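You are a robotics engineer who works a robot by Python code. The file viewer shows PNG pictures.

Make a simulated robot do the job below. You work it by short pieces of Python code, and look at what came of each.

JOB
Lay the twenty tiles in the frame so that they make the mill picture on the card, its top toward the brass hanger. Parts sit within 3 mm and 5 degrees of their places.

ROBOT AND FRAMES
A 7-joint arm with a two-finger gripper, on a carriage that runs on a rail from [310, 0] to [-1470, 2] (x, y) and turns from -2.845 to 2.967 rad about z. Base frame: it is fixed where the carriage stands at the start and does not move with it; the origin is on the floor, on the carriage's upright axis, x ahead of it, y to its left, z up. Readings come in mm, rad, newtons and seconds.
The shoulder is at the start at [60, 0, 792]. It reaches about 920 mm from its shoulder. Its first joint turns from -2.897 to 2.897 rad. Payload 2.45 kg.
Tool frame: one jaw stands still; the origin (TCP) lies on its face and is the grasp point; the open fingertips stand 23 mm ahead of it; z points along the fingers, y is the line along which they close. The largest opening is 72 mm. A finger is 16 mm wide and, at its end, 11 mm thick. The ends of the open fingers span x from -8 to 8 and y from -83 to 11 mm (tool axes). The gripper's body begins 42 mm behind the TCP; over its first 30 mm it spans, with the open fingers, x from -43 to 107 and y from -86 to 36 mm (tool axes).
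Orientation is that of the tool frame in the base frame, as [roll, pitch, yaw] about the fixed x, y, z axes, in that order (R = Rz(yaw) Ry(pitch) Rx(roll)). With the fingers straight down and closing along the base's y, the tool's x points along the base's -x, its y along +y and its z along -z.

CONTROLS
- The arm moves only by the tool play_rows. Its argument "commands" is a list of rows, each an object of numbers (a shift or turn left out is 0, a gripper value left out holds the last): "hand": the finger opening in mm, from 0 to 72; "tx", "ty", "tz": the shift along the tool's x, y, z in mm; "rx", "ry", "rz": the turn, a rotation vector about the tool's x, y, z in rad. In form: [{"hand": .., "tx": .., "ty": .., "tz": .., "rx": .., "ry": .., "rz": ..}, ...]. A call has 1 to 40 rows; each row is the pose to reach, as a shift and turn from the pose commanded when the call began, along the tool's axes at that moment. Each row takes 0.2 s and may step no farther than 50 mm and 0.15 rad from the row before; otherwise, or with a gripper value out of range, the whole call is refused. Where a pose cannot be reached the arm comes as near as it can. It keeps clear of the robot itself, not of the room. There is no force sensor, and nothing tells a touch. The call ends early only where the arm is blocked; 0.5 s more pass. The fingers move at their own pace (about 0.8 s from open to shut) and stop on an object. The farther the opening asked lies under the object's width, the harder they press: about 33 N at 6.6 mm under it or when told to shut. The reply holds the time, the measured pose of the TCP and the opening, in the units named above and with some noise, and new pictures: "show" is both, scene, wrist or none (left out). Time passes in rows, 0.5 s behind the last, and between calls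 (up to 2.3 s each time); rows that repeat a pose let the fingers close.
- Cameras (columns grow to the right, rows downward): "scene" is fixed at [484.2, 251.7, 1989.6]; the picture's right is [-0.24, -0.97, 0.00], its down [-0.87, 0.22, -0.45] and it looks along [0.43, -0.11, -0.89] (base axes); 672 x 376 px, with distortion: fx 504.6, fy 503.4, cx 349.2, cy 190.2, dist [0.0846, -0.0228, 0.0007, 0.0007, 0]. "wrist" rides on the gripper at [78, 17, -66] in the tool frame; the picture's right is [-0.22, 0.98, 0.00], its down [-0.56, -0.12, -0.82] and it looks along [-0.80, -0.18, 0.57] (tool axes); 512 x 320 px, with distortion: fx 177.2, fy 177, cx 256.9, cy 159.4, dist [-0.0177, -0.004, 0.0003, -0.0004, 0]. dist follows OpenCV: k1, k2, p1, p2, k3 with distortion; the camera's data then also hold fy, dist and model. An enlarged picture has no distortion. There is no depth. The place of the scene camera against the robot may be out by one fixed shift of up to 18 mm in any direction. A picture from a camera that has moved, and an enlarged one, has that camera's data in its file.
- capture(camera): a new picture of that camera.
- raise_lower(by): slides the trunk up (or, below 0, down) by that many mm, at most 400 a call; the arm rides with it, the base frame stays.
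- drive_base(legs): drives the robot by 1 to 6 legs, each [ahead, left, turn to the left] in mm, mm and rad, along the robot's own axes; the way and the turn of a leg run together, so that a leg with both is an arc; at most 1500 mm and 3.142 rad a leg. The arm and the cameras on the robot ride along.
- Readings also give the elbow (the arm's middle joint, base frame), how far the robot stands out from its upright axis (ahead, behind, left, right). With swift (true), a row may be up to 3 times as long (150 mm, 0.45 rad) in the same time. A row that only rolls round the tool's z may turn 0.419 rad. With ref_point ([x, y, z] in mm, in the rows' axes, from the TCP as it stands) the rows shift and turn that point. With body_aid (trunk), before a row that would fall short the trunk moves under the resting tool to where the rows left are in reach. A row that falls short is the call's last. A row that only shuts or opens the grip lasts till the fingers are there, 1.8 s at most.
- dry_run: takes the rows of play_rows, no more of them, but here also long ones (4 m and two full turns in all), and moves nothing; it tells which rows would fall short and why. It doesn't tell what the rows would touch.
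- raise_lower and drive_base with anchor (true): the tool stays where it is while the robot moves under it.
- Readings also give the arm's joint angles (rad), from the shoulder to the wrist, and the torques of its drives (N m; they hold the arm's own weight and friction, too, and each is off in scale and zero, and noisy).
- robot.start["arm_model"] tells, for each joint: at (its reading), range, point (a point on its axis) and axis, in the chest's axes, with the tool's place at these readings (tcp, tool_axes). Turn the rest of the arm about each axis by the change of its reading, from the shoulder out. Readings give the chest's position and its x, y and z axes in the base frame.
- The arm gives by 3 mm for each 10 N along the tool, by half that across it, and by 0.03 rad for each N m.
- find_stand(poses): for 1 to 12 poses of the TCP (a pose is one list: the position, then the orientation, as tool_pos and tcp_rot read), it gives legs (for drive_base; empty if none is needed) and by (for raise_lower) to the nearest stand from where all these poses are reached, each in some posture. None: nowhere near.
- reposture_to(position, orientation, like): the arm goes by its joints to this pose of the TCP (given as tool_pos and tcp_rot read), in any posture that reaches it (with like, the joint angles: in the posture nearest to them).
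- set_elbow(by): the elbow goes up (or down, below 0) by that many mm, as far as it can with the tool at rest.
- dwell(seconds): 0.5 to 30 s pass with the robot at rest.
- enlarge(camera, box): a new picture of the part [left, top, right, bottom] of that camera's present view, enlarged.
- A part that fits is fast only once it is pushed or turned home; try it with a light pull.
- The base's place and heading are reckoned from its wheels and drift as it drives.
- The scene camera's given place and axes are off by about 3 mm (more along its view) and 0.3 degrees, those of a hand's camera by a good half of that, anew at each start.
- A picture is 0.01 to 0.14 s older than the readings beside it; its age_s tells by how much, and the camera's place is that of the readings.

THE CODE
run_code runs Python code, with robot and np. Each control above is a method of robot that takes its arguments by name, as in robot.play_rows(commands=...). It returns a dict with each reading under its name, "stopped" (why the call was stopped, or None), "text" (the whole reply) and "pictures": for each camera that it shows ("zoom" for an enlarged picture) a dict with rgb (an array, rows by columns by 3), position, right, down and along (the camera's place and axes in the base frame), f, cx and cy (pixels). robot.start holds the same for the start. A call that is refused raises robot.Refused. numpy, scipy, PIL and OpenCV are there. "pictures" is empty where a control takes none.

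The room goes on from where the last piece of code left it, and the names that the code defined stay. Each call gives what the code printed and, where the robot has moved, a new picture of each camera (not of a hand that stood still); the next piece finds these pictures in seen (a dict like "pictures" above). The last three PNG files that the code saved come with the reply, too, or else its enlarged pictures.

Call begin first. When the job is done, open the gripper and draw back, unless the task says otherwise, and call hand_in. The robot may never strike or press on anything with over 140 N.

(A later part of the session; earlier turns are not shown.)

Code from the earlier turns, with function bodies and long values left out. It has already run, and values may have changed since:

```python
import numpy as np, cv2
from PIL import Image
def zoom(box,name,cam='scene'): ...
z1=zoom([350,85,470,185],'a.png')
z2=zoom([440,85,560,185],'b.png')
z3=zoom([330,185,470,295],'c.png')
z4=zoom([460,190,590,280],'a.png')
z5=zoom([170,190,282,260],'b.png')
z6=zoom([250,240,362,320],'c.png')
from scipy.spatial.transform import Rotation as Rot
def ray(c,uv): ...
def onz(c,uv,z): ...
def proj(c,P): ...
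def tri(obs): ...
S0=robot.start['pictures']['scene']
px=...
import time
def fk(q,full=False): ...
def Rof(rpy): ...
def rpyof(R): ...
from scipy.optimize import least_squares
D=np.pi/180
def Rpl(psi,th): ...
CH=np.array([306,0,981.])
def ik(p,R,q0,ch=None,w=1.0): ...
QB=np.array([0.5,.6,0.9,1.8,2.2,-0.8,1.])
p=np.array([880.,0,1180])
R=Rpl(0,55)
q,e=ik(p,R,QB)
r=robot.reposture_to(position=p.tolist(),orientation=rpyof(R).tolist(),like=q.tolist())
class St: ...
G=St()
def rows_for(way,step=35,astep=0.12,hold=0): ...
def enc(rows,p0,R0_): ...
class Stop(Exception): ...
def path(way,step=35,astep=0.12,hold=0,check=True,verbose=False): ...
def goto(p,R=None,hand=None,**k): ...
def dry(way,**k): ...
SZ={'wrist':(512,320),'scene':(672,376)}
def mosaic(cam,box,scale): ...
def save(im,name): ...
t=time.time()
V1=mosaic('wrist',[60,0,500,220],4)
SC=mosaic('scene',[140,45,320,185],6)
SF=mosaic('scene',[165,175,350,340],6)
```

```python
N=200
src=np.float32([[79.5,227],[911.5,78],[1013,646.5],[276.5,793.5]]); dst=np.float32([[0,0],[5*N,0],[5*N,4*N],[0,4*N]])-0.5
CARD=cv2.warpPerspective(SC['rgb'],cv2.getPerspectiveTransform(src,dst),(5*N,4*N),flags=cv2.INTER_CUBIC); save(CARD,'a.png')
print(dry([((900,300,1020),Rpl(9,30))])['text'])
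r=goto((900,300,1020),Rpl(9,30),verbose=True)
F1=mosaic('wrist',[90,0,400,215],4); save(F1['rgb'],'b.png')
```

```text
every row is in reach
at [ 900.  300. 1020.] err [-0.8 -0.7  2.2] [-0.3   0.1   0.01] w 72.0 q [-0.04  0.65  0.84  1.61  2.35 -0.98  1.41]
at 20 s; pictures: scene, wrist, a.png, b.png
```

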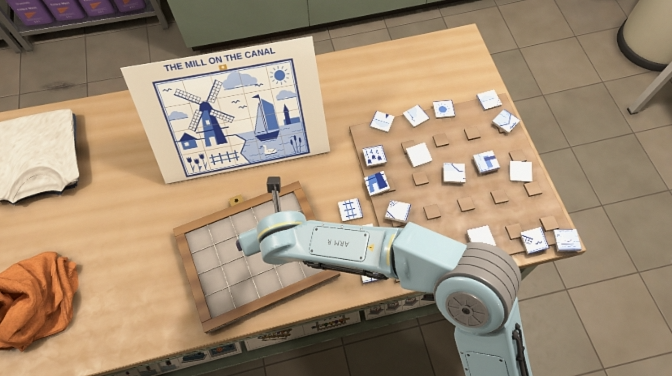

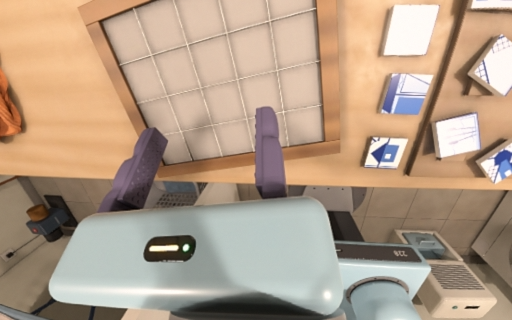

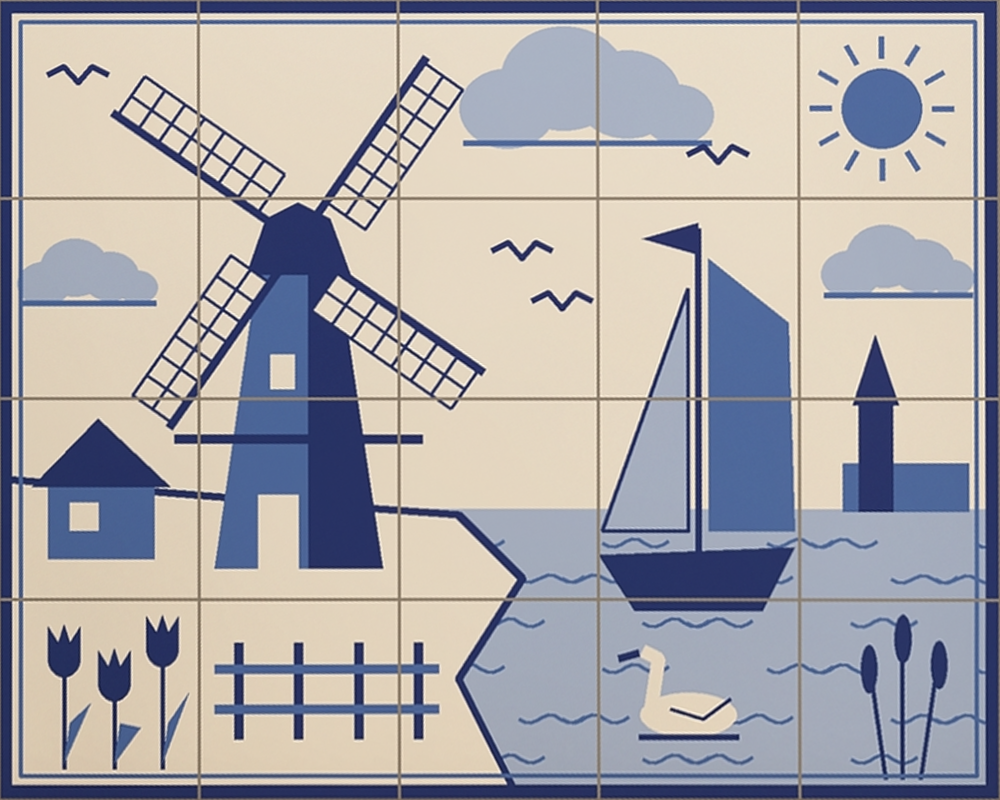

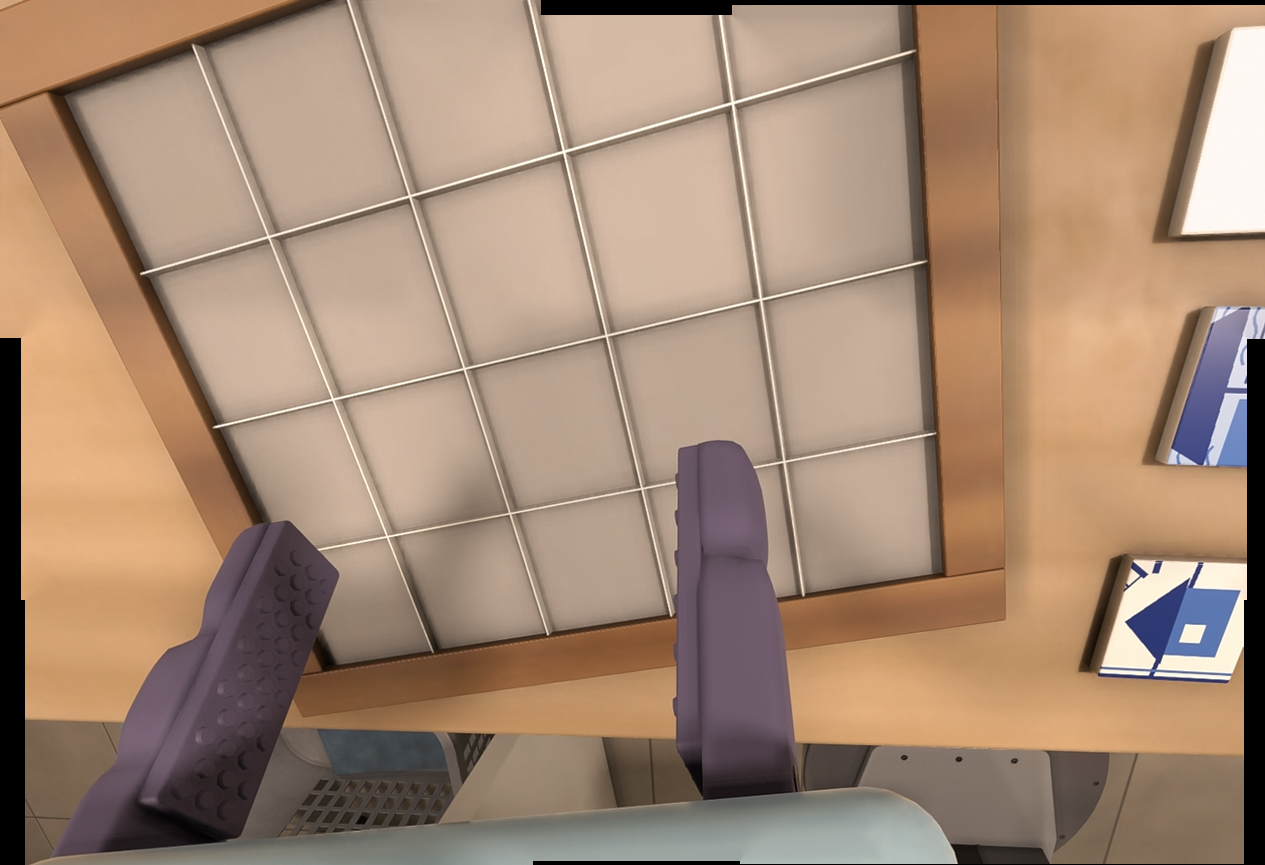

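```python
for a,b in [((733,103),(690,259)),((270,237),(293,416)),((388,536),(380,668)),((783,461),(790,498)),((50,92),(118,349)),((946,575),(975,563))]:
    print(tri([(F1,a),(SF,b)]))
FV=[F1]
for p,psi,th in [((900,300,1020),9,50),((900,380,950),9,28),((900,400,1000),55,25),((860,330,960),-30,25)]:
    r=goto(p,Rpl(psi,th),hold=3,verbose=True)
    FV.append(mosaic('wrist',[70,0,420,210],3))
save(np.vstack([np.hstack([cv2.resize(v['rgb'],(700,420)) for v in FV[i:i+2]]) for i in (1,3)]),'a.png')
```

```text
(array([994.46, 296.61, 868.77]), [2.2513769581822647, 2.2513769581823246])
(array([968.29, 458.01, 863.32]), [0.5247344560374972, 0.5247344560378043])
(array([861.11, 440.34, 860.38]), [0.5971112242363091, 0.5971112242359631])
(array([889.41, 278.27, 858.91]), [2.6438657544302964, 2.643865754430262])
(array([1012.45,  521.62,  863.67]), [1.2098716062832704, 1.209871606283444])
(array([845.57, 214.24, 858.63]), [2.7767058690022255, 2.776705869002153])
at [ 900.  300. 1020.] err [ 0.4 -0.9  0.8] [-0.04  0.09 -0.2 ] w 72.0 q [-0.17  0.54  0.61  1.83  1.67 -0.72  1.99]
at [900. 380. 950.] err [-0.3  0.3 -0.5] [-0.29  0.05 -0.1 ] w 72.0 q [-0.26  0.82  0.73  1.47  2.29 -1.    1.54]
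at [ 900.  400. 1000.] err [ 0.9 -0.7  1.1] [ 0.13 -0.19  0.14] w 72.0 q [-0.03  0.98  1.19  1.34  2.44 -1.14  0.59]
at [860. 330. 960.] err [ 0.2 -0.4  0.1] [ 0.07 -0.15 -0.13] w 72.0 q [-0.39  0.7   0.51  1.53  2.59 -1.24  2.15]
at 28 s; pictures: scene, wrist, a.png
```

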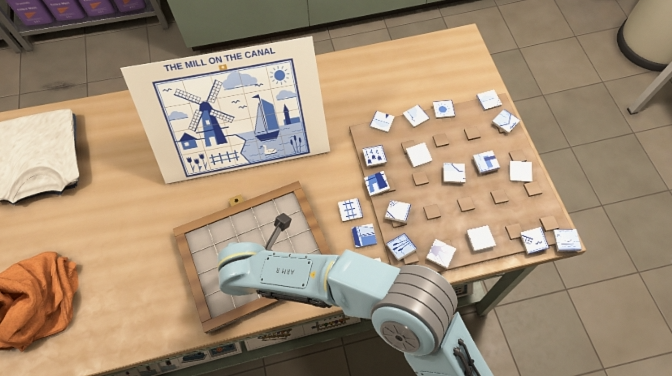

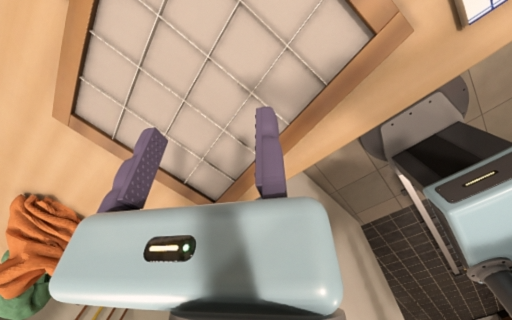

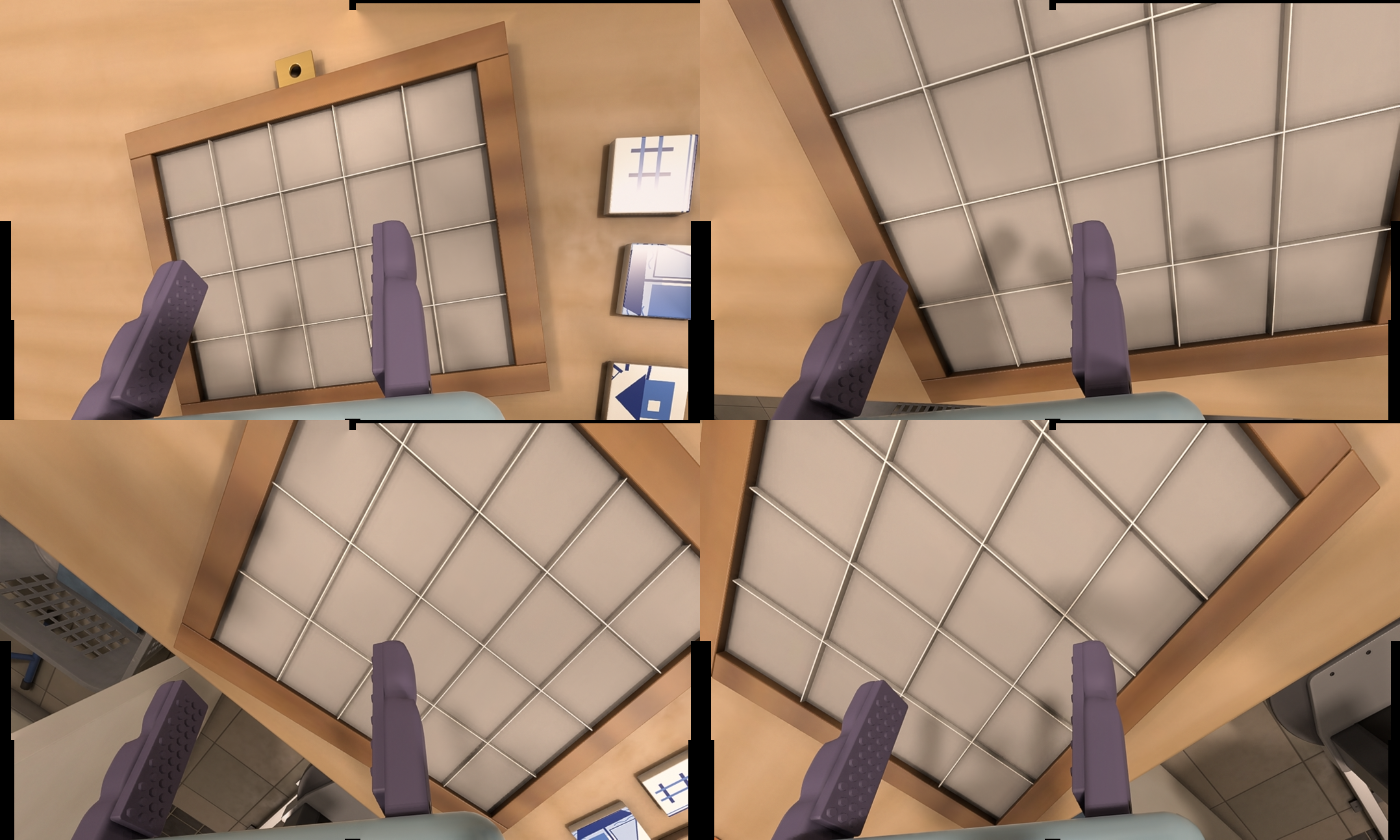

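```python
for p,psi,th in [((950,430,930),9,35),((950,300,930),9,35),((880,380,1050),9,40),((900,330,980),90,10)]:
    r=goto(p,Rpl(psi,th),hold=3,verbose=True)
    FV.append(mosaic('wrist',[70,0,420,210],3))
from scipy.ndimage import map_coordinates, gaussian_filter1d, gaussian_filter
def Rz(a): return Rot.from_euler('z',a).as_matrix()
# frame coordinates: u to the picture's right, v to its top, origin at the centre, on the ribs' tops
def frameT(c,yaw): 
    v=np.array([np.cos(yaw),np.sin(yaw),0]); u=np.array([np.sin(yaw),-np.cos(yaw),0]); return np.array(c,float),np.stack([u,v,[0,0,1]],1)
def ribpts(pitch):
    P=[];Nn=[]
    for i in range(1,5):
        for j in range(4):
            for t in (.2,.4,.6,.8): P.append([i-2.5,j-2+t,0]);Nn.append([1,0,0])
    for j in range(1,4):
        for i in range(5):
            for t in (.2,.4,.6,.8): P.append([i-2.5+t,j-2,0]);Nn.append([0,1,0])
    return np.array(P,float)*pitch,np.array(Nn,float)
def samp(im,uv):
    return map_coordinates(im,[uv[...,1],uv[...,0]],order=1,mode='constant',cval=0)
def ridge(c,P,Nw,rng=8,thr=12):
    g=c['rgb'][...,2].astype(np.float32)*.5+c['rgb'][...,1]*.5
    s=np.arange(-rng,rng+.01,0.1); Tn=np.cross(Nw,[0,0,1]); out=[]
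    for k in range(len(P)):
        if (P[k]-c['position'])@c['along']<20: continue
        Q=P[k]+s[None,:,None]*Nw[k]+np.linspace(-3,3,7)[:,None,None]*Tn[k]
        uv=proj(c,Q.reshape(-1,3)).reshape(7,-1,2); pr=samp(g,uv)
        if pr.min()<5: continue
        pr=pr.mean(0); a=gaussian_filter1d(pr,3); i=np.argmax(a-0.5*gaussian_filter1d(pr,15))
        if i<8 or i>len(s)-9 or a[i]-np.median(pr)<thr or a[i]<170: continue
        w=np.clip(pr[max(i-12,0):i+13]-(np.median(pr)+pr[i])/2,0,None)
        if w.sum()<=0: continue
        ii=(w*np.arange(max(i-12,0),min(i+13,len(s)))).sum()/w.sum()
        out.append((k,proj(c,P[k]+np.interp(ii,np.arange(len(s)),s)*Nw[k])[0]))
    return out
def adj(c,d):
    o=dict(c); Rr=Rot.from_rotvec(d[3:6]).as_matrix()
    o['position']=np.array(c['position'])+d[:3]
    for k in ('right','down','along'): o[k]=Rr@c[k]
    return o
def orthon(c):
    M=np.stack([c['right'],c['down'],c['along']],1); u,s,vt=np.linalg.svd(M); M=u@vt
    c['right'],c['down'],c['along']=M.T; return c
def lineres(c,P,Tn,uv):
    d=ray(c,uv); n=np.cross(d,Tn); n/=np.linalg.norm(n,axis=1,keepdims=True)
    return ((P-c['position'])*n).sum(1)
fc,fR=frameT([928,369,861],9.3*D); PITCH=54.3
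def fitview(c,fc,fR,pitch,rngs=(9,4,3)):
    P,Nn=ribpts(pitch); P=P@fR.T+fc; Nw=Nn@fR.T; d=np.zeros(6)
    for rg in rngs:
        o=ridge(adj(c,d),P,Nw,rg); k=[a for a,b in o]; uv=np.array([b for a,b in o]); Tn=np.cross(Nw,[0,0,1])
        s=least_squares(lambda d:np.r_[lineres(adj(c,d),P[k],Tn[k],uv),d[:3]*0.002],d,loss='soft_l1',f_scale=0.15,x_scale=[1,1,1,.005,.005,.005]); d=s.x
    res=s.fun[:-3]; good=np.abs(res)<0.4
    return d,np.array(k)[good],uv[good],res
OB=[]
for c in FV+[SF]:
    orthon(c); d,k,uv,res=fitview(c,fc,fR,PITCH); OB.append((c,k,uv)); print(d[:3],d[3:]/D,len(res),len(k),np.median(np.abs(res)).round(3))
```

```text
at [950. 430. 930.] err [-0.5  2.2  2.4] [ 0.13 -0.05 -0.26] w 72.0 q [-0.39  0.97  0.66  1.23  2.16 -0.99  1.55]
at [950. 300. 930.] err [-0.6  1.5  2.9] [ 0.04 -0.06  0.13] w 72.0 q [-0.13  0.79  0.65  1.6   2.   -0.75  1.57]
at [ 880.  380. 1050.] err [0.5 0.3 1.5] [0.02 0.01 0.07] w 72.0 q [-0.28  0.62  0.72  1.55  2.2  -0.98  1.63]
at [900. 330. 980.] err [ 0.9  0.4 -2.3] [ 0.2  -0.2   0.15] w 72.0 q [ 0.04  1.05  1.26  1.26  2.69 -1.55 -0.02]
[-1.84 -1.37  0.08] [ 0.01 -0.02 -0.62] 108 108 0.014
[-3.56  0.2   1.49] [ 0.01 -0.03 -0.62] 105 105 0.012
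[-1.97 -2.1   2.22] [ 0.12  0.04 -0.69] 81 81 0.009
[-0.7  -4.31  1.21] [ 0.12 -0.02 -0.66] 106 106 0.018
[-1.66 -1.87  2.28] [ 0.09 -0.12 -0.66] 86 86 0.014
[-0.15 -2.84  1.99] [ 0.13  0.08 -0.7 ] 57 57 0.017
[-2.71 -2.7   2.53] [ 0.12  0.03 -0.58] 76 74 0.011
[-1.84 -3.1   1.49] [ 0.17 -0.05 -0.65] 114 114 0.01
[ 0.11 -0.98  2.59] [ 0.12  0.08 -0.62] 64 64 0.006
[  2.8    6.21 -27.66] [ 0.1  -0.24 -0.52] 124 124 0.021
at 36 s; pictures: scene, wrist, 173_zoom.png, 174_zoom.png, 175_zoom.png
```

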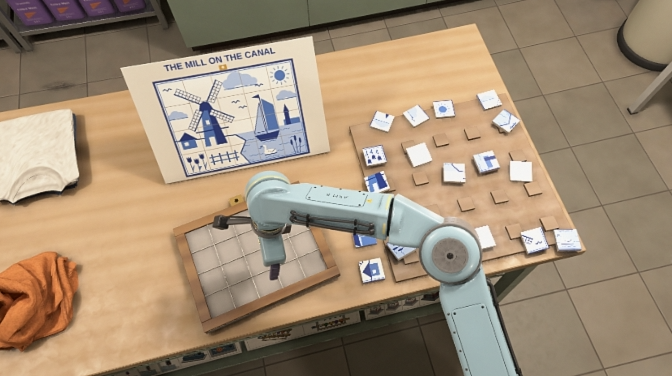

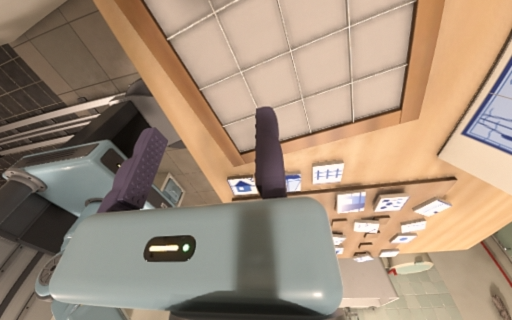

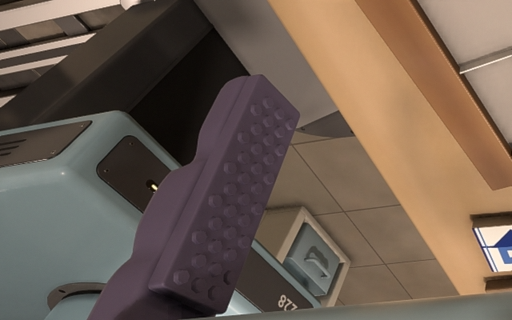

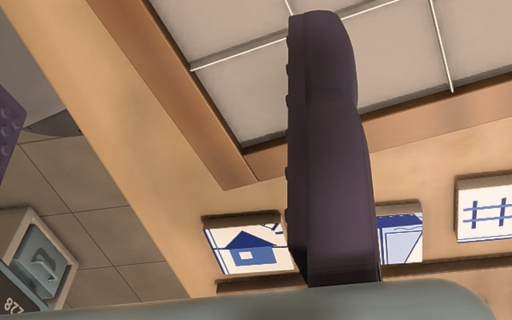

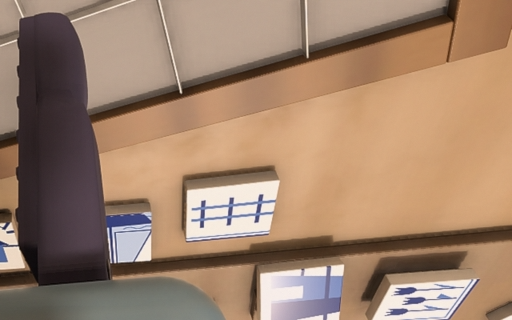

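```python
CAMF=[]
for c in FV+[SF]:
    d,k,uv,res=fitview(c,fc,fR,PITCH); a=adj(c,d)
    CAMF.append((fR.T@(a['position']-fc)/PITCH, fR.T@np.stack([a['right'],a['down'],a['along']],1)))
def camM(c): return np.stack([c['right'],c['down'],c['along']],1)
HEp=np.mean([c['tR'].T@(c['position']-c['tp']) for c in FV],0); HER=Rot.from_matrix([c['tR'].T@camM(c) for c in FV]).mean().as_matrix()
print(HEp,HER, np.std([c['tR'].T@(c['position']-c['tp']) for c in FV],0))
def solveHE(src,views,camf,ret=False):
    def f(x,ret=False):
        c0,R0_=frameT(x[:3],x[3]); hp=HEp+x[5:8]; hR=Rot.from_rotvec(x[8:11]).as_matrix()@HER; out=[]
        for c,(pf,Rf) in zip(views,camf):
            cp=c0+R0_@pf*x[4]; cR=R0_@Rf; tR=cR@hR.T; tp=cp-tR@hp
            p_,R_=src(c)
            out.append(np.r_[(tp-p_),Rot.from_matrix(tR@R_.T).as_rotvec()/D])
        out=np.array(out)
        if ret: return out
        return np.r_[(out/[.8,.8,.8,.1,.1,.1]).ravel(),x[5:8]/1.7,x[8:11]/(0.2*D)]
    s=least_squares(f,np.r_[fc,9.3*D,PITCH,np.zeros(6)],x_scale=[1,1,1,.01,.1,1,1,1,.01,.01,.01]); x=s.x
    sd=np.sqrt(np.diag(np.linalg.inv(s.jac.T@s.jac)))
    print('centre',x[:3],'yaw',x[3]/D,'pitch',x[4],'he',x[5:8],x[8:11]/D,'sd',sd); o=f(x,True); print(o); print('rms',o.std(0)); return x
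xm=solveHE(lambda c:(c['tp'],c['tR']),FV,CAMF)
xc=solveHE(lambda c:(c['cp'],c['cR']),FV,CAMF)
xk=solveHE(lambda c:(fk(c['q'])[0]+CH,fk(c['q'])[1]),FV,CAMF)
save(CARD[:10,:10],'a.png')
```

```text
[ 78.    16.99 -65.18] [[-0.22 -0.56 -0.8 ]
 [ 0.98 -0.12 -0.18]
 [ 0.   -0.82  0.57]] [0.98 0.9  0.86]
centre [928.21 370.99 857.96] yaw 9.900489852748102 pitch 54.98859451499208 he [-0.01  0.27 -1.84] [0.06 0.03 0.08] sd [0.57 0.52 1.52 0.   0.22 0.71 0.55 1.16 0.   0.   0.  ]
[[ 1.05  0.84 -0.28 -0.03 -0.07  0.01]
 [-0.38 -0.   -0.56  0.02  0.01 -0.05]
 [ 0.42 -0.24 -0.14  0.1   0.04  0.1 ]
 [ 0.18  0.18  0.35 -0.05 -0.03  0.  ]
 [ 0.07 -0.14  0.21 -0.12  0.05 -0.05]
 [ 0.77 -0.19 -0.28  0.12 -0.01  0.18]
 [-1.12 -0.44 -0.87  0.05  0.03 -0.14]
 [-0.64 -0.25 -0.11 -0.02  0.05  0.01]
 [-0.37  0.23  1.67  0.04 -0.04 -0.04]]
rms [0.65 0.36 0.68 0.07 0.04 0.09]
centre [928.25 370.39 857.55] yaw 9.711924313102426 pitch 54.878056876494576 he [-0.09  0.57 -2.  ] [-0.11  0.06  0.23] sd [0.57 0.52 1.52 0.   0.22 0.71 0.55 1.16 0.   0.   0.  ]
[[ 0.03  0.1   0.93 -0.26  0.08  0.04]
 [-0.12 -0.92 -0.75 -0.03  0.13 -0.22]
 [ 0.14 -0.15 -1.49 -0.12  0.13  0.03]
 [ 0.97 -0.94  0.51  0.1  -0.13  0.15]
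 [ 0.43 -0.51 -0.56  0.04 -0.12 -0.17]
 [ 0.4   1.55  1.31  0.31 -0.02 -0.05]
 [-2.01  0.87  1.22  0.13  0.01  0.02]
 [-0.02 -0.07  0.34  0.04  0.1   0.12]
 [ 0.17  0.09 -1.5   0.21 -0.11  0.09]]
rms [0.77 0.76 1.04 0.16 0.1  0.12]
centre [928.01 370.96 857.81] yaw 9.895964504199766 pitch 55.10973835565802 he [ 0.37  0.84 -1.72] [0.03 0.03 0.11] sd [0.57 0.52 1.52 0.   0.22 0.71 0.55 1.16 0.   0.   0.  ]
[[-0.42 -0.09 -0.09 -0.04  0.03  0.01]
 [-0.55  0.23  0.08  0.02  0.01  0.02]
 [-0.03  0.23 -0.11  0.03  0.    0.02]
 [ 0.28 -0.2   1.15  0.07 -0.04 -0.06]
 [ 0.48  0.04 -0.32 -0.02 -0.05  0.09]
 [ 0.09 -0.13  1.07  0.08  0.06 -0.06]
 [ 0.47 -0.24 -0.8  -0.04  0.01 -0.01]
 [-0.37 -0.2  -0.69  0.01  0.05 -0.05]
 [ 0.06  0.35 -0.27  0.04 -0.04  0.06]]
rms [0.36 0.21 0.65 0.04 0.04 0.05]
at 36 s; pictures: a.png
```

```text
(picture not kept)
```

```python
PITCH=55.0
def f(x):
    c0,R0_=frameT(x[:3],x[3]); hp=np.array([78,17,-65.7])+x[4:7]; hR=Rot.from_rotvec(x[7:10]).as_matrix()@HER; out=[]
    for c,(pf,Rf) in zip(FV,CAMF):
        cp=c0+R0_@pf*PITCH; cR=R0_@Rf; tR=cR@hR.T; tp=cp-tR@hp; p_,R_=fk(c['q'])
        out.append(np.r_[(tp-p_-CH),Rot.from_matrix(tR@R_.T).as_rotvec()/D])
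    return np.r_[(np.array(out)/[.35,.35,.7,.05,.05,.05]).ravel(),x[4:7]/1.5,x[7:10]/(0.2*D)]
s=least_squares(f,np.r_[fc,9.3*D,np.zeros(6)],x_scale=[1,1,1,.01,1,1,1,.01,.01,.01]); x=s.x; print(x[:3],x[3]/D,x[4:7],x[7:]/D,np.sqrt(np.diag(np.linalg.inv(s.jac.T@s.jac))))
FC,FR=frameT(x[:3],x[3]); FYAW=x[3]/D; HP=np.array([78,17,-65.7])+x[4:7]; HR=Rot.from_rotvec(x[7:10]).as_matrix()@HER
def setcam(c,p,M):
    c['position']=p; c['right'],c['down'],c['along']=M.T.copy(); return c
for c,(pf,Rf) in zip(FV+[SF],CAMF): setcam(c,FC+FR@pf*PITCH,FR@Rf)
print('scene',SF['position'],SF['position']-S0['position'])
SCP,SCM=SF['position'].copy(),camM(SF).copy()
def toolfk(r=None):
    r=G.r if r is None else r
    p_,R_=fk(np.array(r['joint angles'])); return p_+CH,R_
def fixcam(c):
    if c['cam']=='scene': return setcam(c,SCP,SCM)
    p_,R_=fk(c['q']); p_=p_+CH; c['fp'],c['fR']=p_,R_
    return setcam(c,p_+R_@HP,R_@HR)
A=mosaic('wrist',[290,60,440,195],6); setcam(A,FV[-1]['position'],camM(FV[-1])); save(A['rgb'],'a.png')
```

```text
[927.7  371.01 859.37] 9.86289894417228 [ 0.71  0.68 -2.33] [0.02 0.03 0.14] [0.25 0.24 0.74 0.   0.36 0.25 0.66 0.   0.   0.  ]
scene [ 482.14  254.1  1974.5 ] [ -2.06   2.4  -15.1 ]
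at 36 s; pictures: a.png
```

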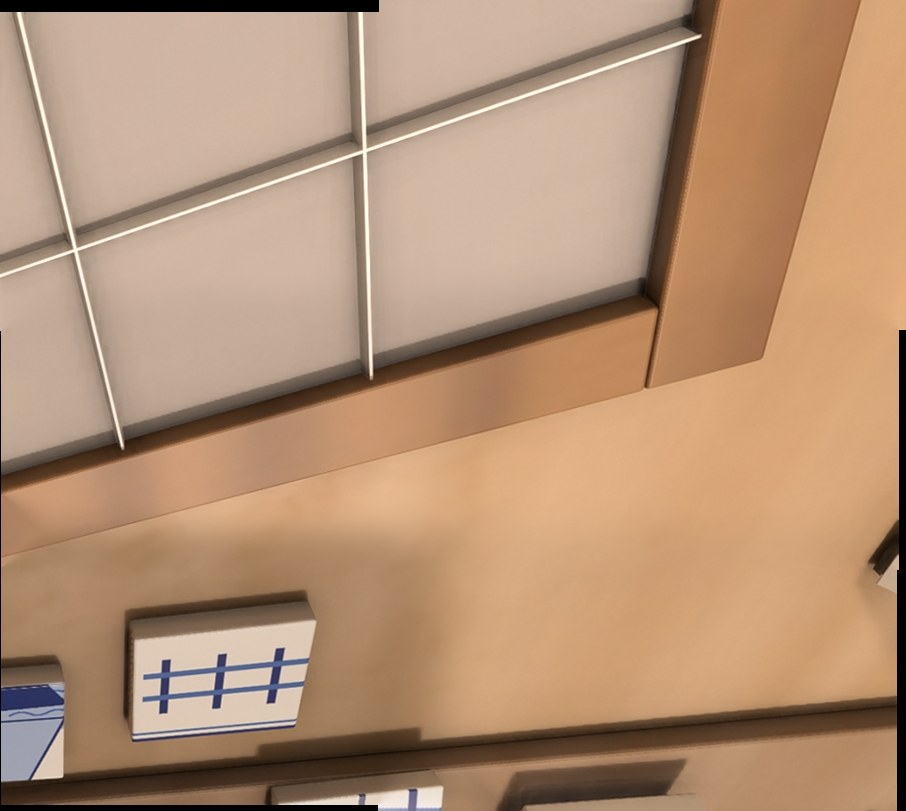

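```python
def zline(c,uv,P):
    d=ray(c,uv)[0]; o=c['position']; t=((P[:2]-o[:2])@d[:2])/(d[:2]@d[:2]); Q=o+t*d; return Q[2],np.linalg.norm(Q[:2]-P[:2])
def tof(P): return (np.array(P)-FC)@FR
for z in (z1,z2,z3,z4,z5,z6,S0): setcam(z,SCP,SCM)
P,e=tri([(A,(657,308)),(SF,(768,96))]); print('rim inner corner',tof(P),e,'floor',zline(A,(643,294),P))
P,e=tri([(A,(763,359)),(SF,(798,34))]); print('rim outer corner',tof(P),e)
P=onz(A,(365,151),FC[2])[0]; print(tof(P),'rib bottom',zline(A,(353,143),P))
cs=[]
for a,b in [((317,619),(123,59)),((133,639),(139,125)),((133,741),(209,109)),((297,725),(193,44))]:
    P,e=tri([(A,a),(z3,b)]); cs.append(P); print('tile corner',P,e)
print([np.linalg.norm(cs[i]-cs[i-1]) for i in range(4)], zline(A,(309,601),cs[0]))
B=zoom([388,160,420,180],None,'wrist') 
def crop(c,P,hw,scale=3):
    u,v=proj(c,P)[0]; M=np.array([[scale,0,-(u-hw)*scale],[0,scale,-(v-hw)*scale]]); o=dict(c)
    o['rgb']=cv2.warpAffine(c['rgb'],M,(int(2*hw*scale),)*2,flags=cv2.INTER_CUBIC); o['f']=c['f']*scale; o['cx']=(c['cx']-(u-hw))*scale; o['cy']=(c['cy']-(v-hw))*scale; return o
c1=crop(A,np.mean(cs,0),120,4); save(c1['rgb'],'a.png')
c2=crop(A,FC+FR@[120,85,0],190,2.5); save(c2['rgb'],'b.png')
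```

```text
rim inner corner [137.04 108.66   2.73] [0.17573223226094847, 0.17573223226061085] floor (np.float64(856.6206919124128), np.float64(0.27200997418566986))
rim outer corner [158.69 130.83   2.57] [0.4574780178080025, 0.457478017807504]
[82.77 55.21  0.  ] rib bottom (np.float64(854.2727426728308), np.float64(0.6019859510532763))
tile corner [1007.76  154.92  848.76] [0.029651946233391412, 0.02965194623339818]
tile corner [955.26 155.9  848.94] [0.3829344391519527, 0.3829344391523255]
tile corner [955.24 104.93 848.97] [0.5019997010593609, 0.5019997010590539]
tile corner [1007.78  103.04  847.8 ] [0.2504194896219864, 0.2504194896218395]
[np.float64(51.89280754356656), np.float64(52.51006075129206), np.float64(50.97006828630462), np.float64(52.58202896568832)] (np.float64(841.3347834646628), np.float64(0.01665207797218828))
at 36 s; pictures: a.png, b.png
```

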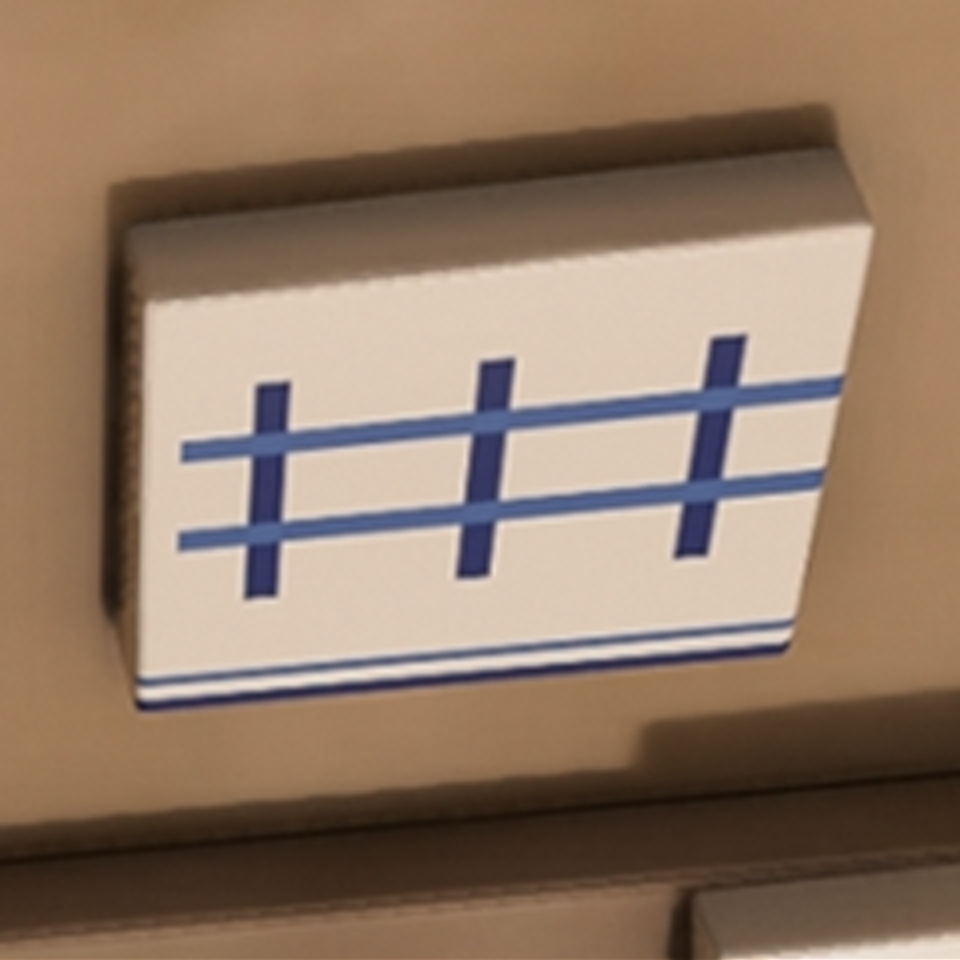

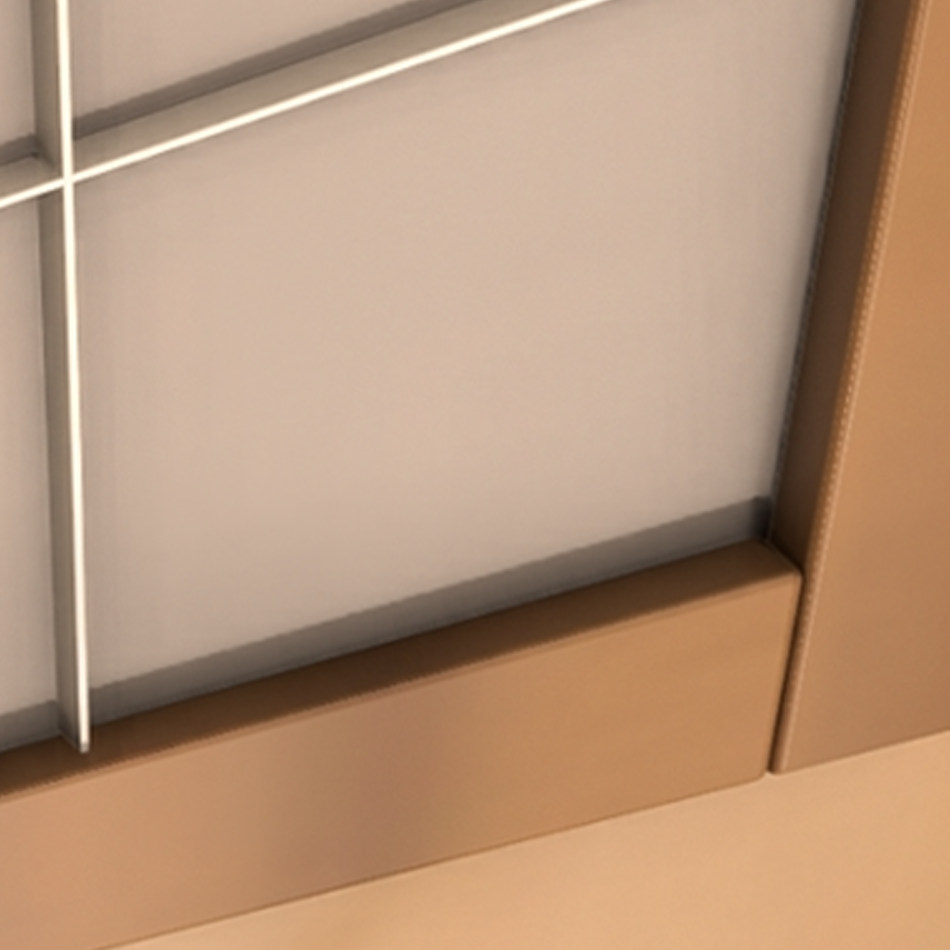

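```python
for uv in [(803,573),(768,540)]: print(zline(c2,uv,FC+FR@[137,109.5,0]),zline(c2,uv,FC+FR@[137.5,110,0]))
print(zline(c2,(36,157),FC+FR@[82,54.5,0]),FC)
goto((900,250,1050),Rpl(30,25))
BV=[fixcam(V1)]
for p,psi,th in [((900,20,1020),0,42),((1040,-20,1020),0,55),((1060,-230,1020),-10,55),((900,-230,1020),-10,42)]:
    r=goto(p,Rpl(psi,th),hold=3,verbose=True)
    BV.append(fixcam(mosaic('wrist',[70,0,440,210],4)))
save(np.vstack([np.hstack([cv2.resize(v['rgb'],(800,450)) for v in BV[i:i+2]]) for i in (1,3)]),'a.png')
```

```text
(np.float64(862.0152571016893), np.float64(0.40411222130318164)) (np.float64(861.322998670443), np.float64(0.5230298937342441))
(np.float64(856.5633289118153), np.float64(0.3639185418061118)) (np.float64(855.8520531558413), np.float64(0.48269618652870566))
(np.float64(855.1816135593247), np.float64(0.3694558717144199)) [927.7  371.01 859.37]
at [ 900.   20. 1020.] err [-0.5  0.6 -2.4] [ 0.37 -0.06 -0.13] w 72.0 q [ 0.45  0.35  0.61  2.06  1.8  -0.28  1.45]
at [1040.  -20. 1020.] err [ 0.3 -1.2 -1.2] [-0.05  0.23 -0.36] w 72.0 q [ 0.45  0.65  0.6   1.7   1.23 -0.31  1.82]
at [1060. -230. 1020.] err [-0.1 -1.9  0. ] [0.16 0.03 0.25] w 72.0 q [ 0.35  0.7  -0.02  1.44  1.24  0.2   1.7 ]
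at [ 900. -230. 1020.] err [0.5 0.3 1.1] [ 0.1  -0.07  0.19] w 72.0 q [ 0.32  0.41 -0.19  1.88  1.02  0.36  1.76]
at 46 s; pictures: scene, wrist, a.png
```

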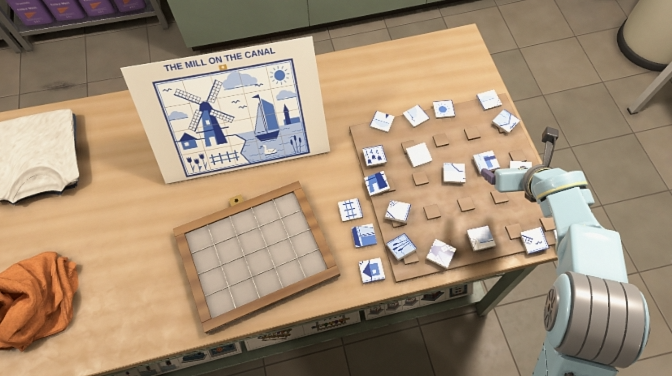

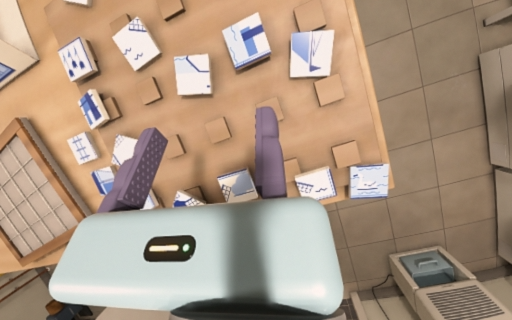

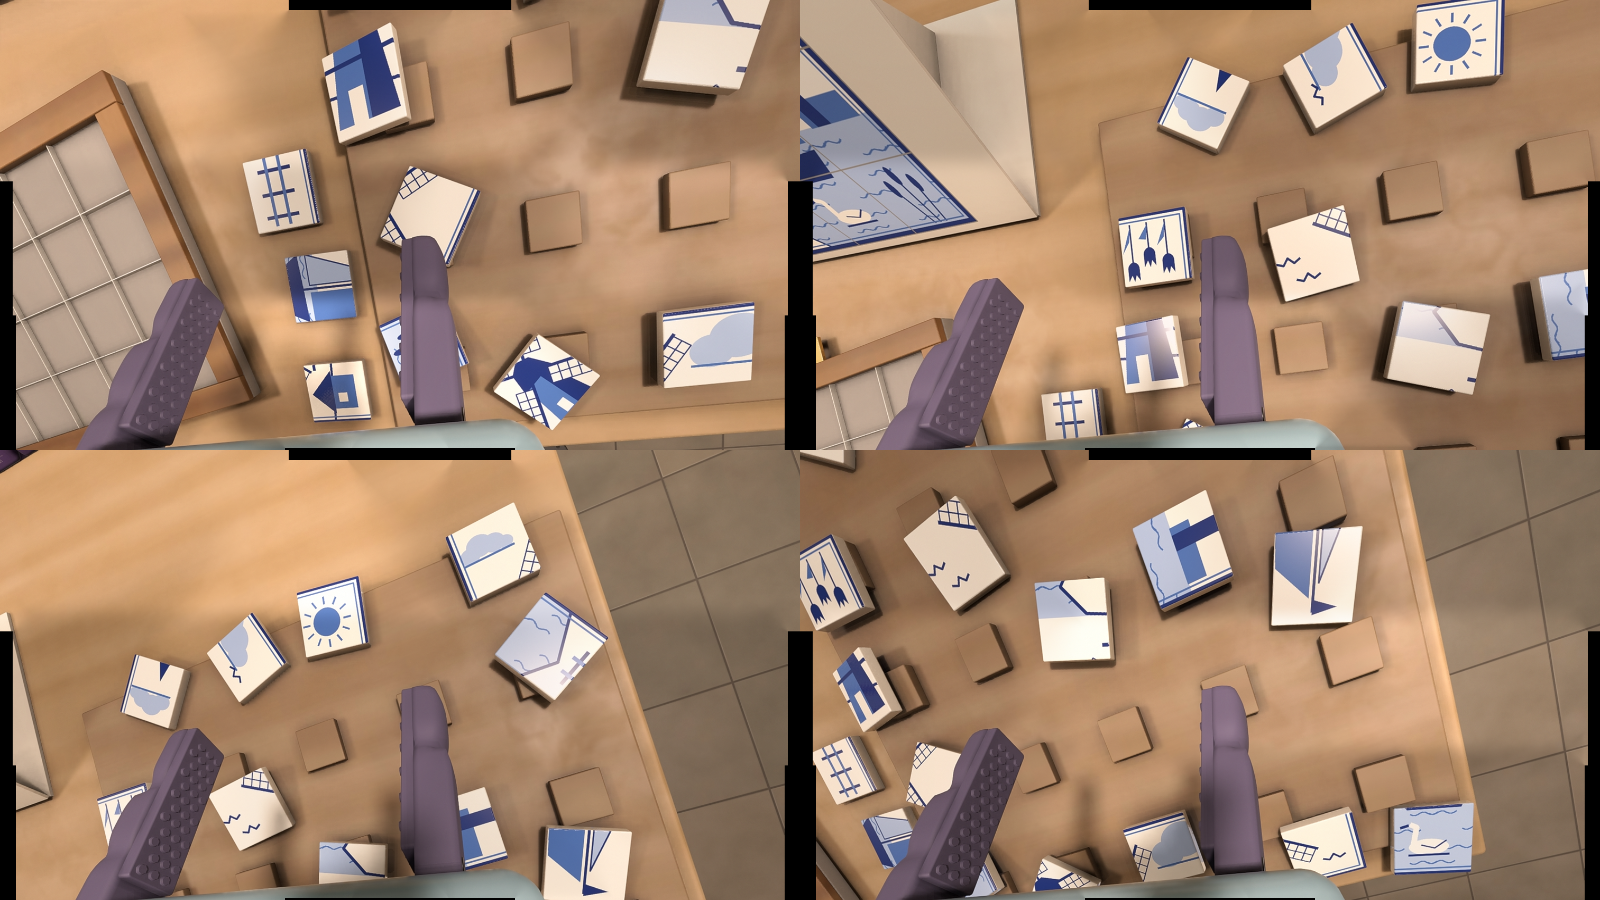

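```python
# refine the card's rectification on its grid lines
def gridfit(img):
    g=img.astype(np.float32); score=-np.abs(g-np.array([135,122,108])).sum(2); pts=[]
    for i in range(1,5):
        for y in range(30,790,20):
            pr=score[y-4:y+5,i*N-7:i*N+7].mean(0); k=pr.argmax()
            if pr[k]>-45 and 2<k<11:
                w=np.clip(pr-(pr[k]-50),0,None); pts.append((0,i*N-.5,i*N-7+(w*np.arange(14)).sum()/w.sum(),y))
    for j in range(1,4):
        for x in range(30,990,20):
            pr=score[j*N-7:j*N+7,x-4:x+5].mean(1); k=pr.argmax()
            if pr[k]>-45 and 2<k<11:
                w=np.clip(pr-(pr[k]-50),0,None); pts.append((1,j*N-.5,x,j*N-7+(w*np.arange(14)).sum()/w.sum()))
    return np.array(pts)
H0=cv2.getPerspectiveTransform(src,dst); pts=gridfit(CARD)
def hf(x):
    H=cv2.getPerspectiveTransform(dst.astype(np.float32),dst.astype(np.float32))+np.append(x,0).reshape(3,3)*[[1e-3,1e-3,1],[1e-3,1e-3,1],[1e-6,1e-6,1]]
    q=np.c_[pts[:,2:],np.ones(len(pts))]@H.T; q=q[:,:2]/q[:,2:]
    return np.where(pts[:,0]==0,q[:,0],q[:,1])-pts[:,1],H
s=least_squares(lambda x:hf(x)[0],np.zeros(8),loss='soft_l1',f_scale=.3); print(len(pts),s.x,np.median(np.abs(s.fun)))
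CARD=cv2.warpPerspective(SC['rgb'],hf(s.x)[1]@H0,(5*N,4*N),flags=cv2.INTER_CUBIC)
TPL={(r_,c_):cv2.copyMakeBorder(CARD[r_*N+4:(r_+1)*N-4,c_*N+4:(c_+1)*N-4,0].astype(np.float32),4,4,4,4,cv2.BORDER_REPLICATE) for r_ in range(4) for c_ in range(5)}
TS=52.0; TH=8.0; PICS=52.0
BODY=np.array([(44,320),(44,290),(76,212),(310,193),(332,203),(348,300),(348,320)],float); BODYN=((BODY-[256.9,159.4])/177.2).astype(np.float32)
from matplotlib.path import Path as MPath
```

```text
288 [3.01 0.17 0.88 0.82 0.56 1.29 2.37 2.98] 0.21203524405495955
Traceback (most recent call last):
  File "code21", line 26, in <module>
    from matplotlib.path import Path as MPath
ModuleNotFoundError: No module named 'matplotlib'
at 46 s; pictures: none, as the robot has not moved
```

```python
def camtool(P):  # tool-frame points -> normalised image coordinates
    Q=(np.atleast_2d(P)-HP)@HR; return Q[:,:2]/Q[:,2:]
def boxpts(x,y,z): return np.array([[a,b,c] for a in x for b in y for c in z],float)
def prep(c,w=None):
    if 'mask' in c: return c
    m=(c['rgb'].max(2)>0).astype(np.uint8); m=cv2.erode(m,np.ones((5,5),np.uint8),borderValue=0)
    if c.get('cam')=='wrist':
        w=c.get('w',72) if w is None else w
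        topx=lambda n:np.round(n*c['f']+[c['cx'],c['cy']]).astype(np.int32)
        cv2.fillPoly(m,[topx(BODYN)],0)
        for ys in [(-1,12.5),(-w-12.5,-w+1.5)]:
            sg=1 if ys[1]>5 else -1; yb=(ys[0],ys[1]+6) if sg>0 else (ys[0]-8,ys[1])
            cv2.fillPoly(m,[cv2.convexHull(topx(camtool(np.r_[boxpts((-9.5,9.5),ys,(24,)),boxpts((-11,11),yb,(-42,))])))],0)
    c['mask']=m; c['red']=c['rgb'][...,0].astype(np.float32); c['blur']={}; return c
def blurred(c,s):
    s=round(max(s,0.4)*2)/2 if s<3 else round(s)
    if s not in c['blur']: c['blur'][s]=cv2.GaussianBlur(c['red'],(0,0),s)
    return c['blur'][s]
def tilegrid(n,half):
    t=np.linspace(-half,half,n); U,V=np.meshgrid(t,-t); return np.c_[U.ravel(),V.ravel(),np.zeros(n*n)]
def tplval(key,L,sig):
    T=cv2.GaussianBlur(TPL[key],(0,0),max(sig*N/PICS-0.5,0.3)); return samp(T,np.c_[(L[:,0]/PICS+.5)*N-.5,(.5-L[:,1]/PICS)*N-.5].clip(0,N-1))
def visible(c,P):
    uv=proj(c,P); return (samp(c['mask'].astype(np.float32),uv)>.99)&((P-c['position'])@c['along']>10)
def fit_tile(key,p,R,views,sigs=(2.5,1.5,0.8,0.45),flat=None,prior=None,minvis=0.3):
    p=np.array(p,float); info=[]
    for sig in sigs:
        half=25-sig*0.7; n=int(min(2*half/(sig*0.9),70)); L=tilegrid(n,half); T=tplval(key,L,sig); use=[]
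        B=np.c_[np.ones(len(L)),L[:,0]/25,L[:,1]/25]; B=np.c_[B,B*((T-T.mean())/T.std())[:,None]]
        for iv,c in enumerate(views):
            prep(c); dist=np.linalg.norm(p-c['position']); P=p+L@R.T; m=visible(c,P)
            if m.mean()<minvis or R[:,2]@(c['position']-p)/dist<0.25 or T[m].std()<0.35*T.std(): continue
            if sig>1 and m.mean()<1: m=cv2.erode(m.reshape(n,n).astype(np.uint8),np.ones((3,3),np.uint8)).ravel()>0
            im=blurred(c,sig*c['f']/((p-c['position'])@c['along'])*0.9); I=samp(im,proj(c,P[m]))
            if I.std()<4 or (I>250).mean()>0.93: continue
            Qm,_=np.linalg.qr(B[m]); Q0_,_=np.linalg.qr(B[m][:,:3]); use.append((c,im,m,Qm,Q0_,iv))
        if not use: return p,R,[]
        def pose(x):
            if flat is not None: return np.r_[p[:2]+x[:2],p[2]+x[2] if flat=='z' else flat],Rz(x[5])@R
            return p+x[:3],Rot.from_rotvec(x[3:]).as_matrix()@R
        def f(x,sep=False):
            pp,RR=pose(x); P=pp+L@RR.T; o=[]
            for c,im,m,Qm,Q0_,iv in use:
                I=samp(im,proj(c,P[m])); I0=I-Q0_@(Q0_.T@I); o.append((I-Qm@(Qm.T@I))/I0.std())
            if sep: return o
            return np.concatenate(o+[x[:3]*0.01,x[3:]*0.3])
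        s=least_squares(f,np.zeros(6),x_scale=[1,1,1,.04,.04,.04],diff_step=None,loss='soft_l1',f_scale=0.5,max_nfev=25,jac=lambda x:np.stack([(f(x+e)-f(x-e))/(2*e.sum()) for e in np.diag([.05,.05,.05,.002,.002,.002])],1))
        info=[(u[5],round(float(o.std()),2)) for u,o in zip(use,f(s.x,True))]; p,R=pose(s.x)
    return p,R,info
def rect(c,p,R,half=34,res=4):
    n=int(2*half*res); L=tilegrid(n,half); uv=proj(c,p+L@R.T).astype(np.float32).reshape(n,n,2)
    im=cv2.remap(c['rgb'],uv[...,0],uv[...,1],cv2.INTER_LINEAR); return im
def rectm(c,p,R,half=34,res=3):
    im=rect(c,p,R,half,res).copy(); n=im.shape[0]; a=int(round((half-TS/2)*res)); b=n-1-a
    for (x,y) in [(a,a),(a,b),(b,a),(b,b)]: cv2.drawMarker(im,(x,y),(255,0,0),cv2.MARKER_CROSS,14,1)
    return im
def tileR(yaw): return frameT([0,0,0],yaw*D)[1]   # yaw: heading of the picture's top
def search(key,c,p,rng=12,yaws=range(0,360,8),R0_=None):
    prep(c); T=cv2.resize(cv2.GaussianBlur(TPL[key],(0,0),4)[12:-12,12:-12],(46,46),interpolation=cv2.INTER_AREA); best=(-9,)
    for yaw in yaws:
        R=tileR(yaw) if R0_ is None else R0_@Rz(yaw*D); half=23+rng; L=tilegrid(2*half,half-.5); im=samp(blurred(c,c['f']/((p-c['position'])@c['along'])),proj(c,p+L@R.T)).reshape(2*half,2*half).astype(np.float32)
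        m=cv2.matchTemplate(im,T,cv2.TM_CCOEFF_NORMED); _,v,_,(i,j)=cv2.minMaxLoc(m)
        if v>best[0]: best=(v,p+R@[i-rng,rng-j,0],R,yaw)
    return best
keys=[(1,4),(0,3),(0,4),(1,0),(3,2),(3,0),(1,2),(2,2),(2,4),(1,3),(2,1),(0,1),(3,1),(2,3),(2,0),(3,4),(1,1),(0,2),(0,0),(3,3)]
SV=[z1,z2,z3,z4]
for z in SV: z['cam']='scene'
ALLV=SV+BV
def yawof(R): return np.arctan2(R[1,1],R[0,1])/D
def desc(p,R): return 'p %s yaw %.1f tilt %.1f toward %.0f'%(np.round(p,1),yawof(R),np.arccos(min(1,R[2,2]))/D,np.arctan2(R[1,2],R[0,2])/D)
TL={}
t=time.time()
for key,uv in zip(keys,px):
    # rough height from a two-view search
    best=None
    for z in (850,858,866,874):
        p=onz(S0,uv,z)[0]
        cand=[c for c in BV+SV if visible(prep(c),p+tilegrid(5,27)).all()]
        for c in cand[:2]:
            b=search(key,c,p,rng=5)
            if best is None or b[0]>best[0]: best=b
    p,R,info=fit_tile(key,best[1],best[2],ALLV,sigs=(3.5,2.5,1.5,0.8,0.5)); TL[key]=(p,R)
    print(key,round(best[0],2),desc(p,R),info)
print(time.time()-t)
```

```text
(1, 4) 0.98 p [1206.6  -13.9  860.2] yaw 145.2 tilt 2.2 toward -116 [(0, 0.55), (4, 0.6), (6, 0.36), (7, 0.24)]
(0, 3) 0.99 p [1199.2 -106.1  863.1] yaw -72.3 tilt 3.8 toward 85 [(0, 0.47), (1, 0.46), (4, 0.61), (6, 0.4), (7, 0.85)]
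(0, 4) 0.97 p [1203.8 -185.2  861.7] yaw -8.5 tilt 3.4 toward 132 [(0, 0.44), (1, 0.44), (4, 0.43), (6, 0.4), (7, 0.52)]
(1, 0) 0.93 p [1202.6 -310.4  859.7] yaw 3.9 tilt 1.7 toward 94 [(0, 0.4), (1, 0.44), (4, 0.76), (7, 0.42)]
(3, 2) 0.88 p [1122.3 -326.8  868.6] yaw 122.7 tilt 2.9 toward 137 [(1, 0.49), (4, 0.43), (7, 0.46)]
(3, 0) 0.93 p [1106.    33.9  869.4] yaw 178.6 tilt 2.2 toward -126 [(0, 0.66), (4, 0.54), (6, 0.59), (8, 0.41)]
(1, 2) 0.86 p [1081.5  -76.7  865.4] yaw -171.0 tilt 10.1 toward -162 [(0, 1.0), (1, 1.0), (4, 0.78), (6, 0.73), (7, 0.65), (8, 0.72)]
(2, 2) 0.95 p [1009.  -144.7  868.2] yaw 161.9 tilt 2.0 toward -147 [(0, 0.39), (1, 0.4), (4, 0.47), (5, 0.5), (6, 0.54), (7, 0.49), (8, 0.39)]
(2, 4) 0.98 p [1017.9 -231.7  869. ] yaw -88.0 tilt 5.0 toward 178 [(0, 0.27), (1, 0.28), (4, 0.35), (6, 0.61), (8, 0.3)]
(1, 3) 0.98 p [ 973.3 -305.1  865.2] yaw 161.0 tilt 9.9 toward 168 [(1, 0.94), (4, 0.25), (7, 0.27), (8, 0.25)]
(2, 1) 0.93 p [1027.3   49.9  867.4] yaw 1.5 tilt 13.3 toward 96 [(0, 0.37), (2, 0.57), (4, 0.38), (5, 0.36), (6, 0.39), (8, 0.31)]
(0, 1) 0.9 p [943.5  21.7 867.6] yaw -121.4 tilt 12.1 toward 19 [(2, 0.53), (5, 0.64), (8, 0.86)]
(3, 1) 0.91 p [981.  128.2 851. ] yaw 88.7 tilt 2.0 toward -116 [(2, 0.69), (4, 0.52), (5, 0.6), (6, 0.78), (8, 0.44)]
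(2, 3) 0.96 p [907.2 115.1 849.5] yaw -93.4 tilt 3.3 toward 174 [(2, 0.47), (4, 0.54), (5, 0.63), (8, 0.65)]
(2, 0) 0.99 p [818.5 119.7 849. ] yaw 87.4 tilt 1.6 toward -72 [(2, 0.44), (4, 0.42), (5, 0.42)]
(3, 4) 0.87 p [836.7  49.9 921.9] yaw 106.1 tilt 15.2 toward 17 [(2, 0.33)]
(1, 1) 0.96 p [815.4 -44.3 867.7] yaw 47.7 tilt 1.3 toward 141 [(2, 0.45), (3, 0.51), (4, 0.43), (5, 0.45)]
(0, 2) 0.96 p [ 830.5 -144.7  872. ] yaw -0.4 tilt 3.1 toward 10 [(2, 0.51), (3, 0.5), (4, 0.56), (5, 0.48), (8, 0.71)]
(0, 0) 0.91 p [ 793.5 -265.4  863.8] yaw -178.2 tilt 14.0 toward 176 [(3, 0.45), (4, 0.47), (8, 0.48)]
(3, 3) 0.92 p [ 778.7 -338.9  859.5] yaw -12.3 tilt 1.7 toward 7 [(3, 0.5), (4, 0.51), (8, 0.51)]
62.24008059501648
at 46 s; pictures: none, as the robot has not moved
```

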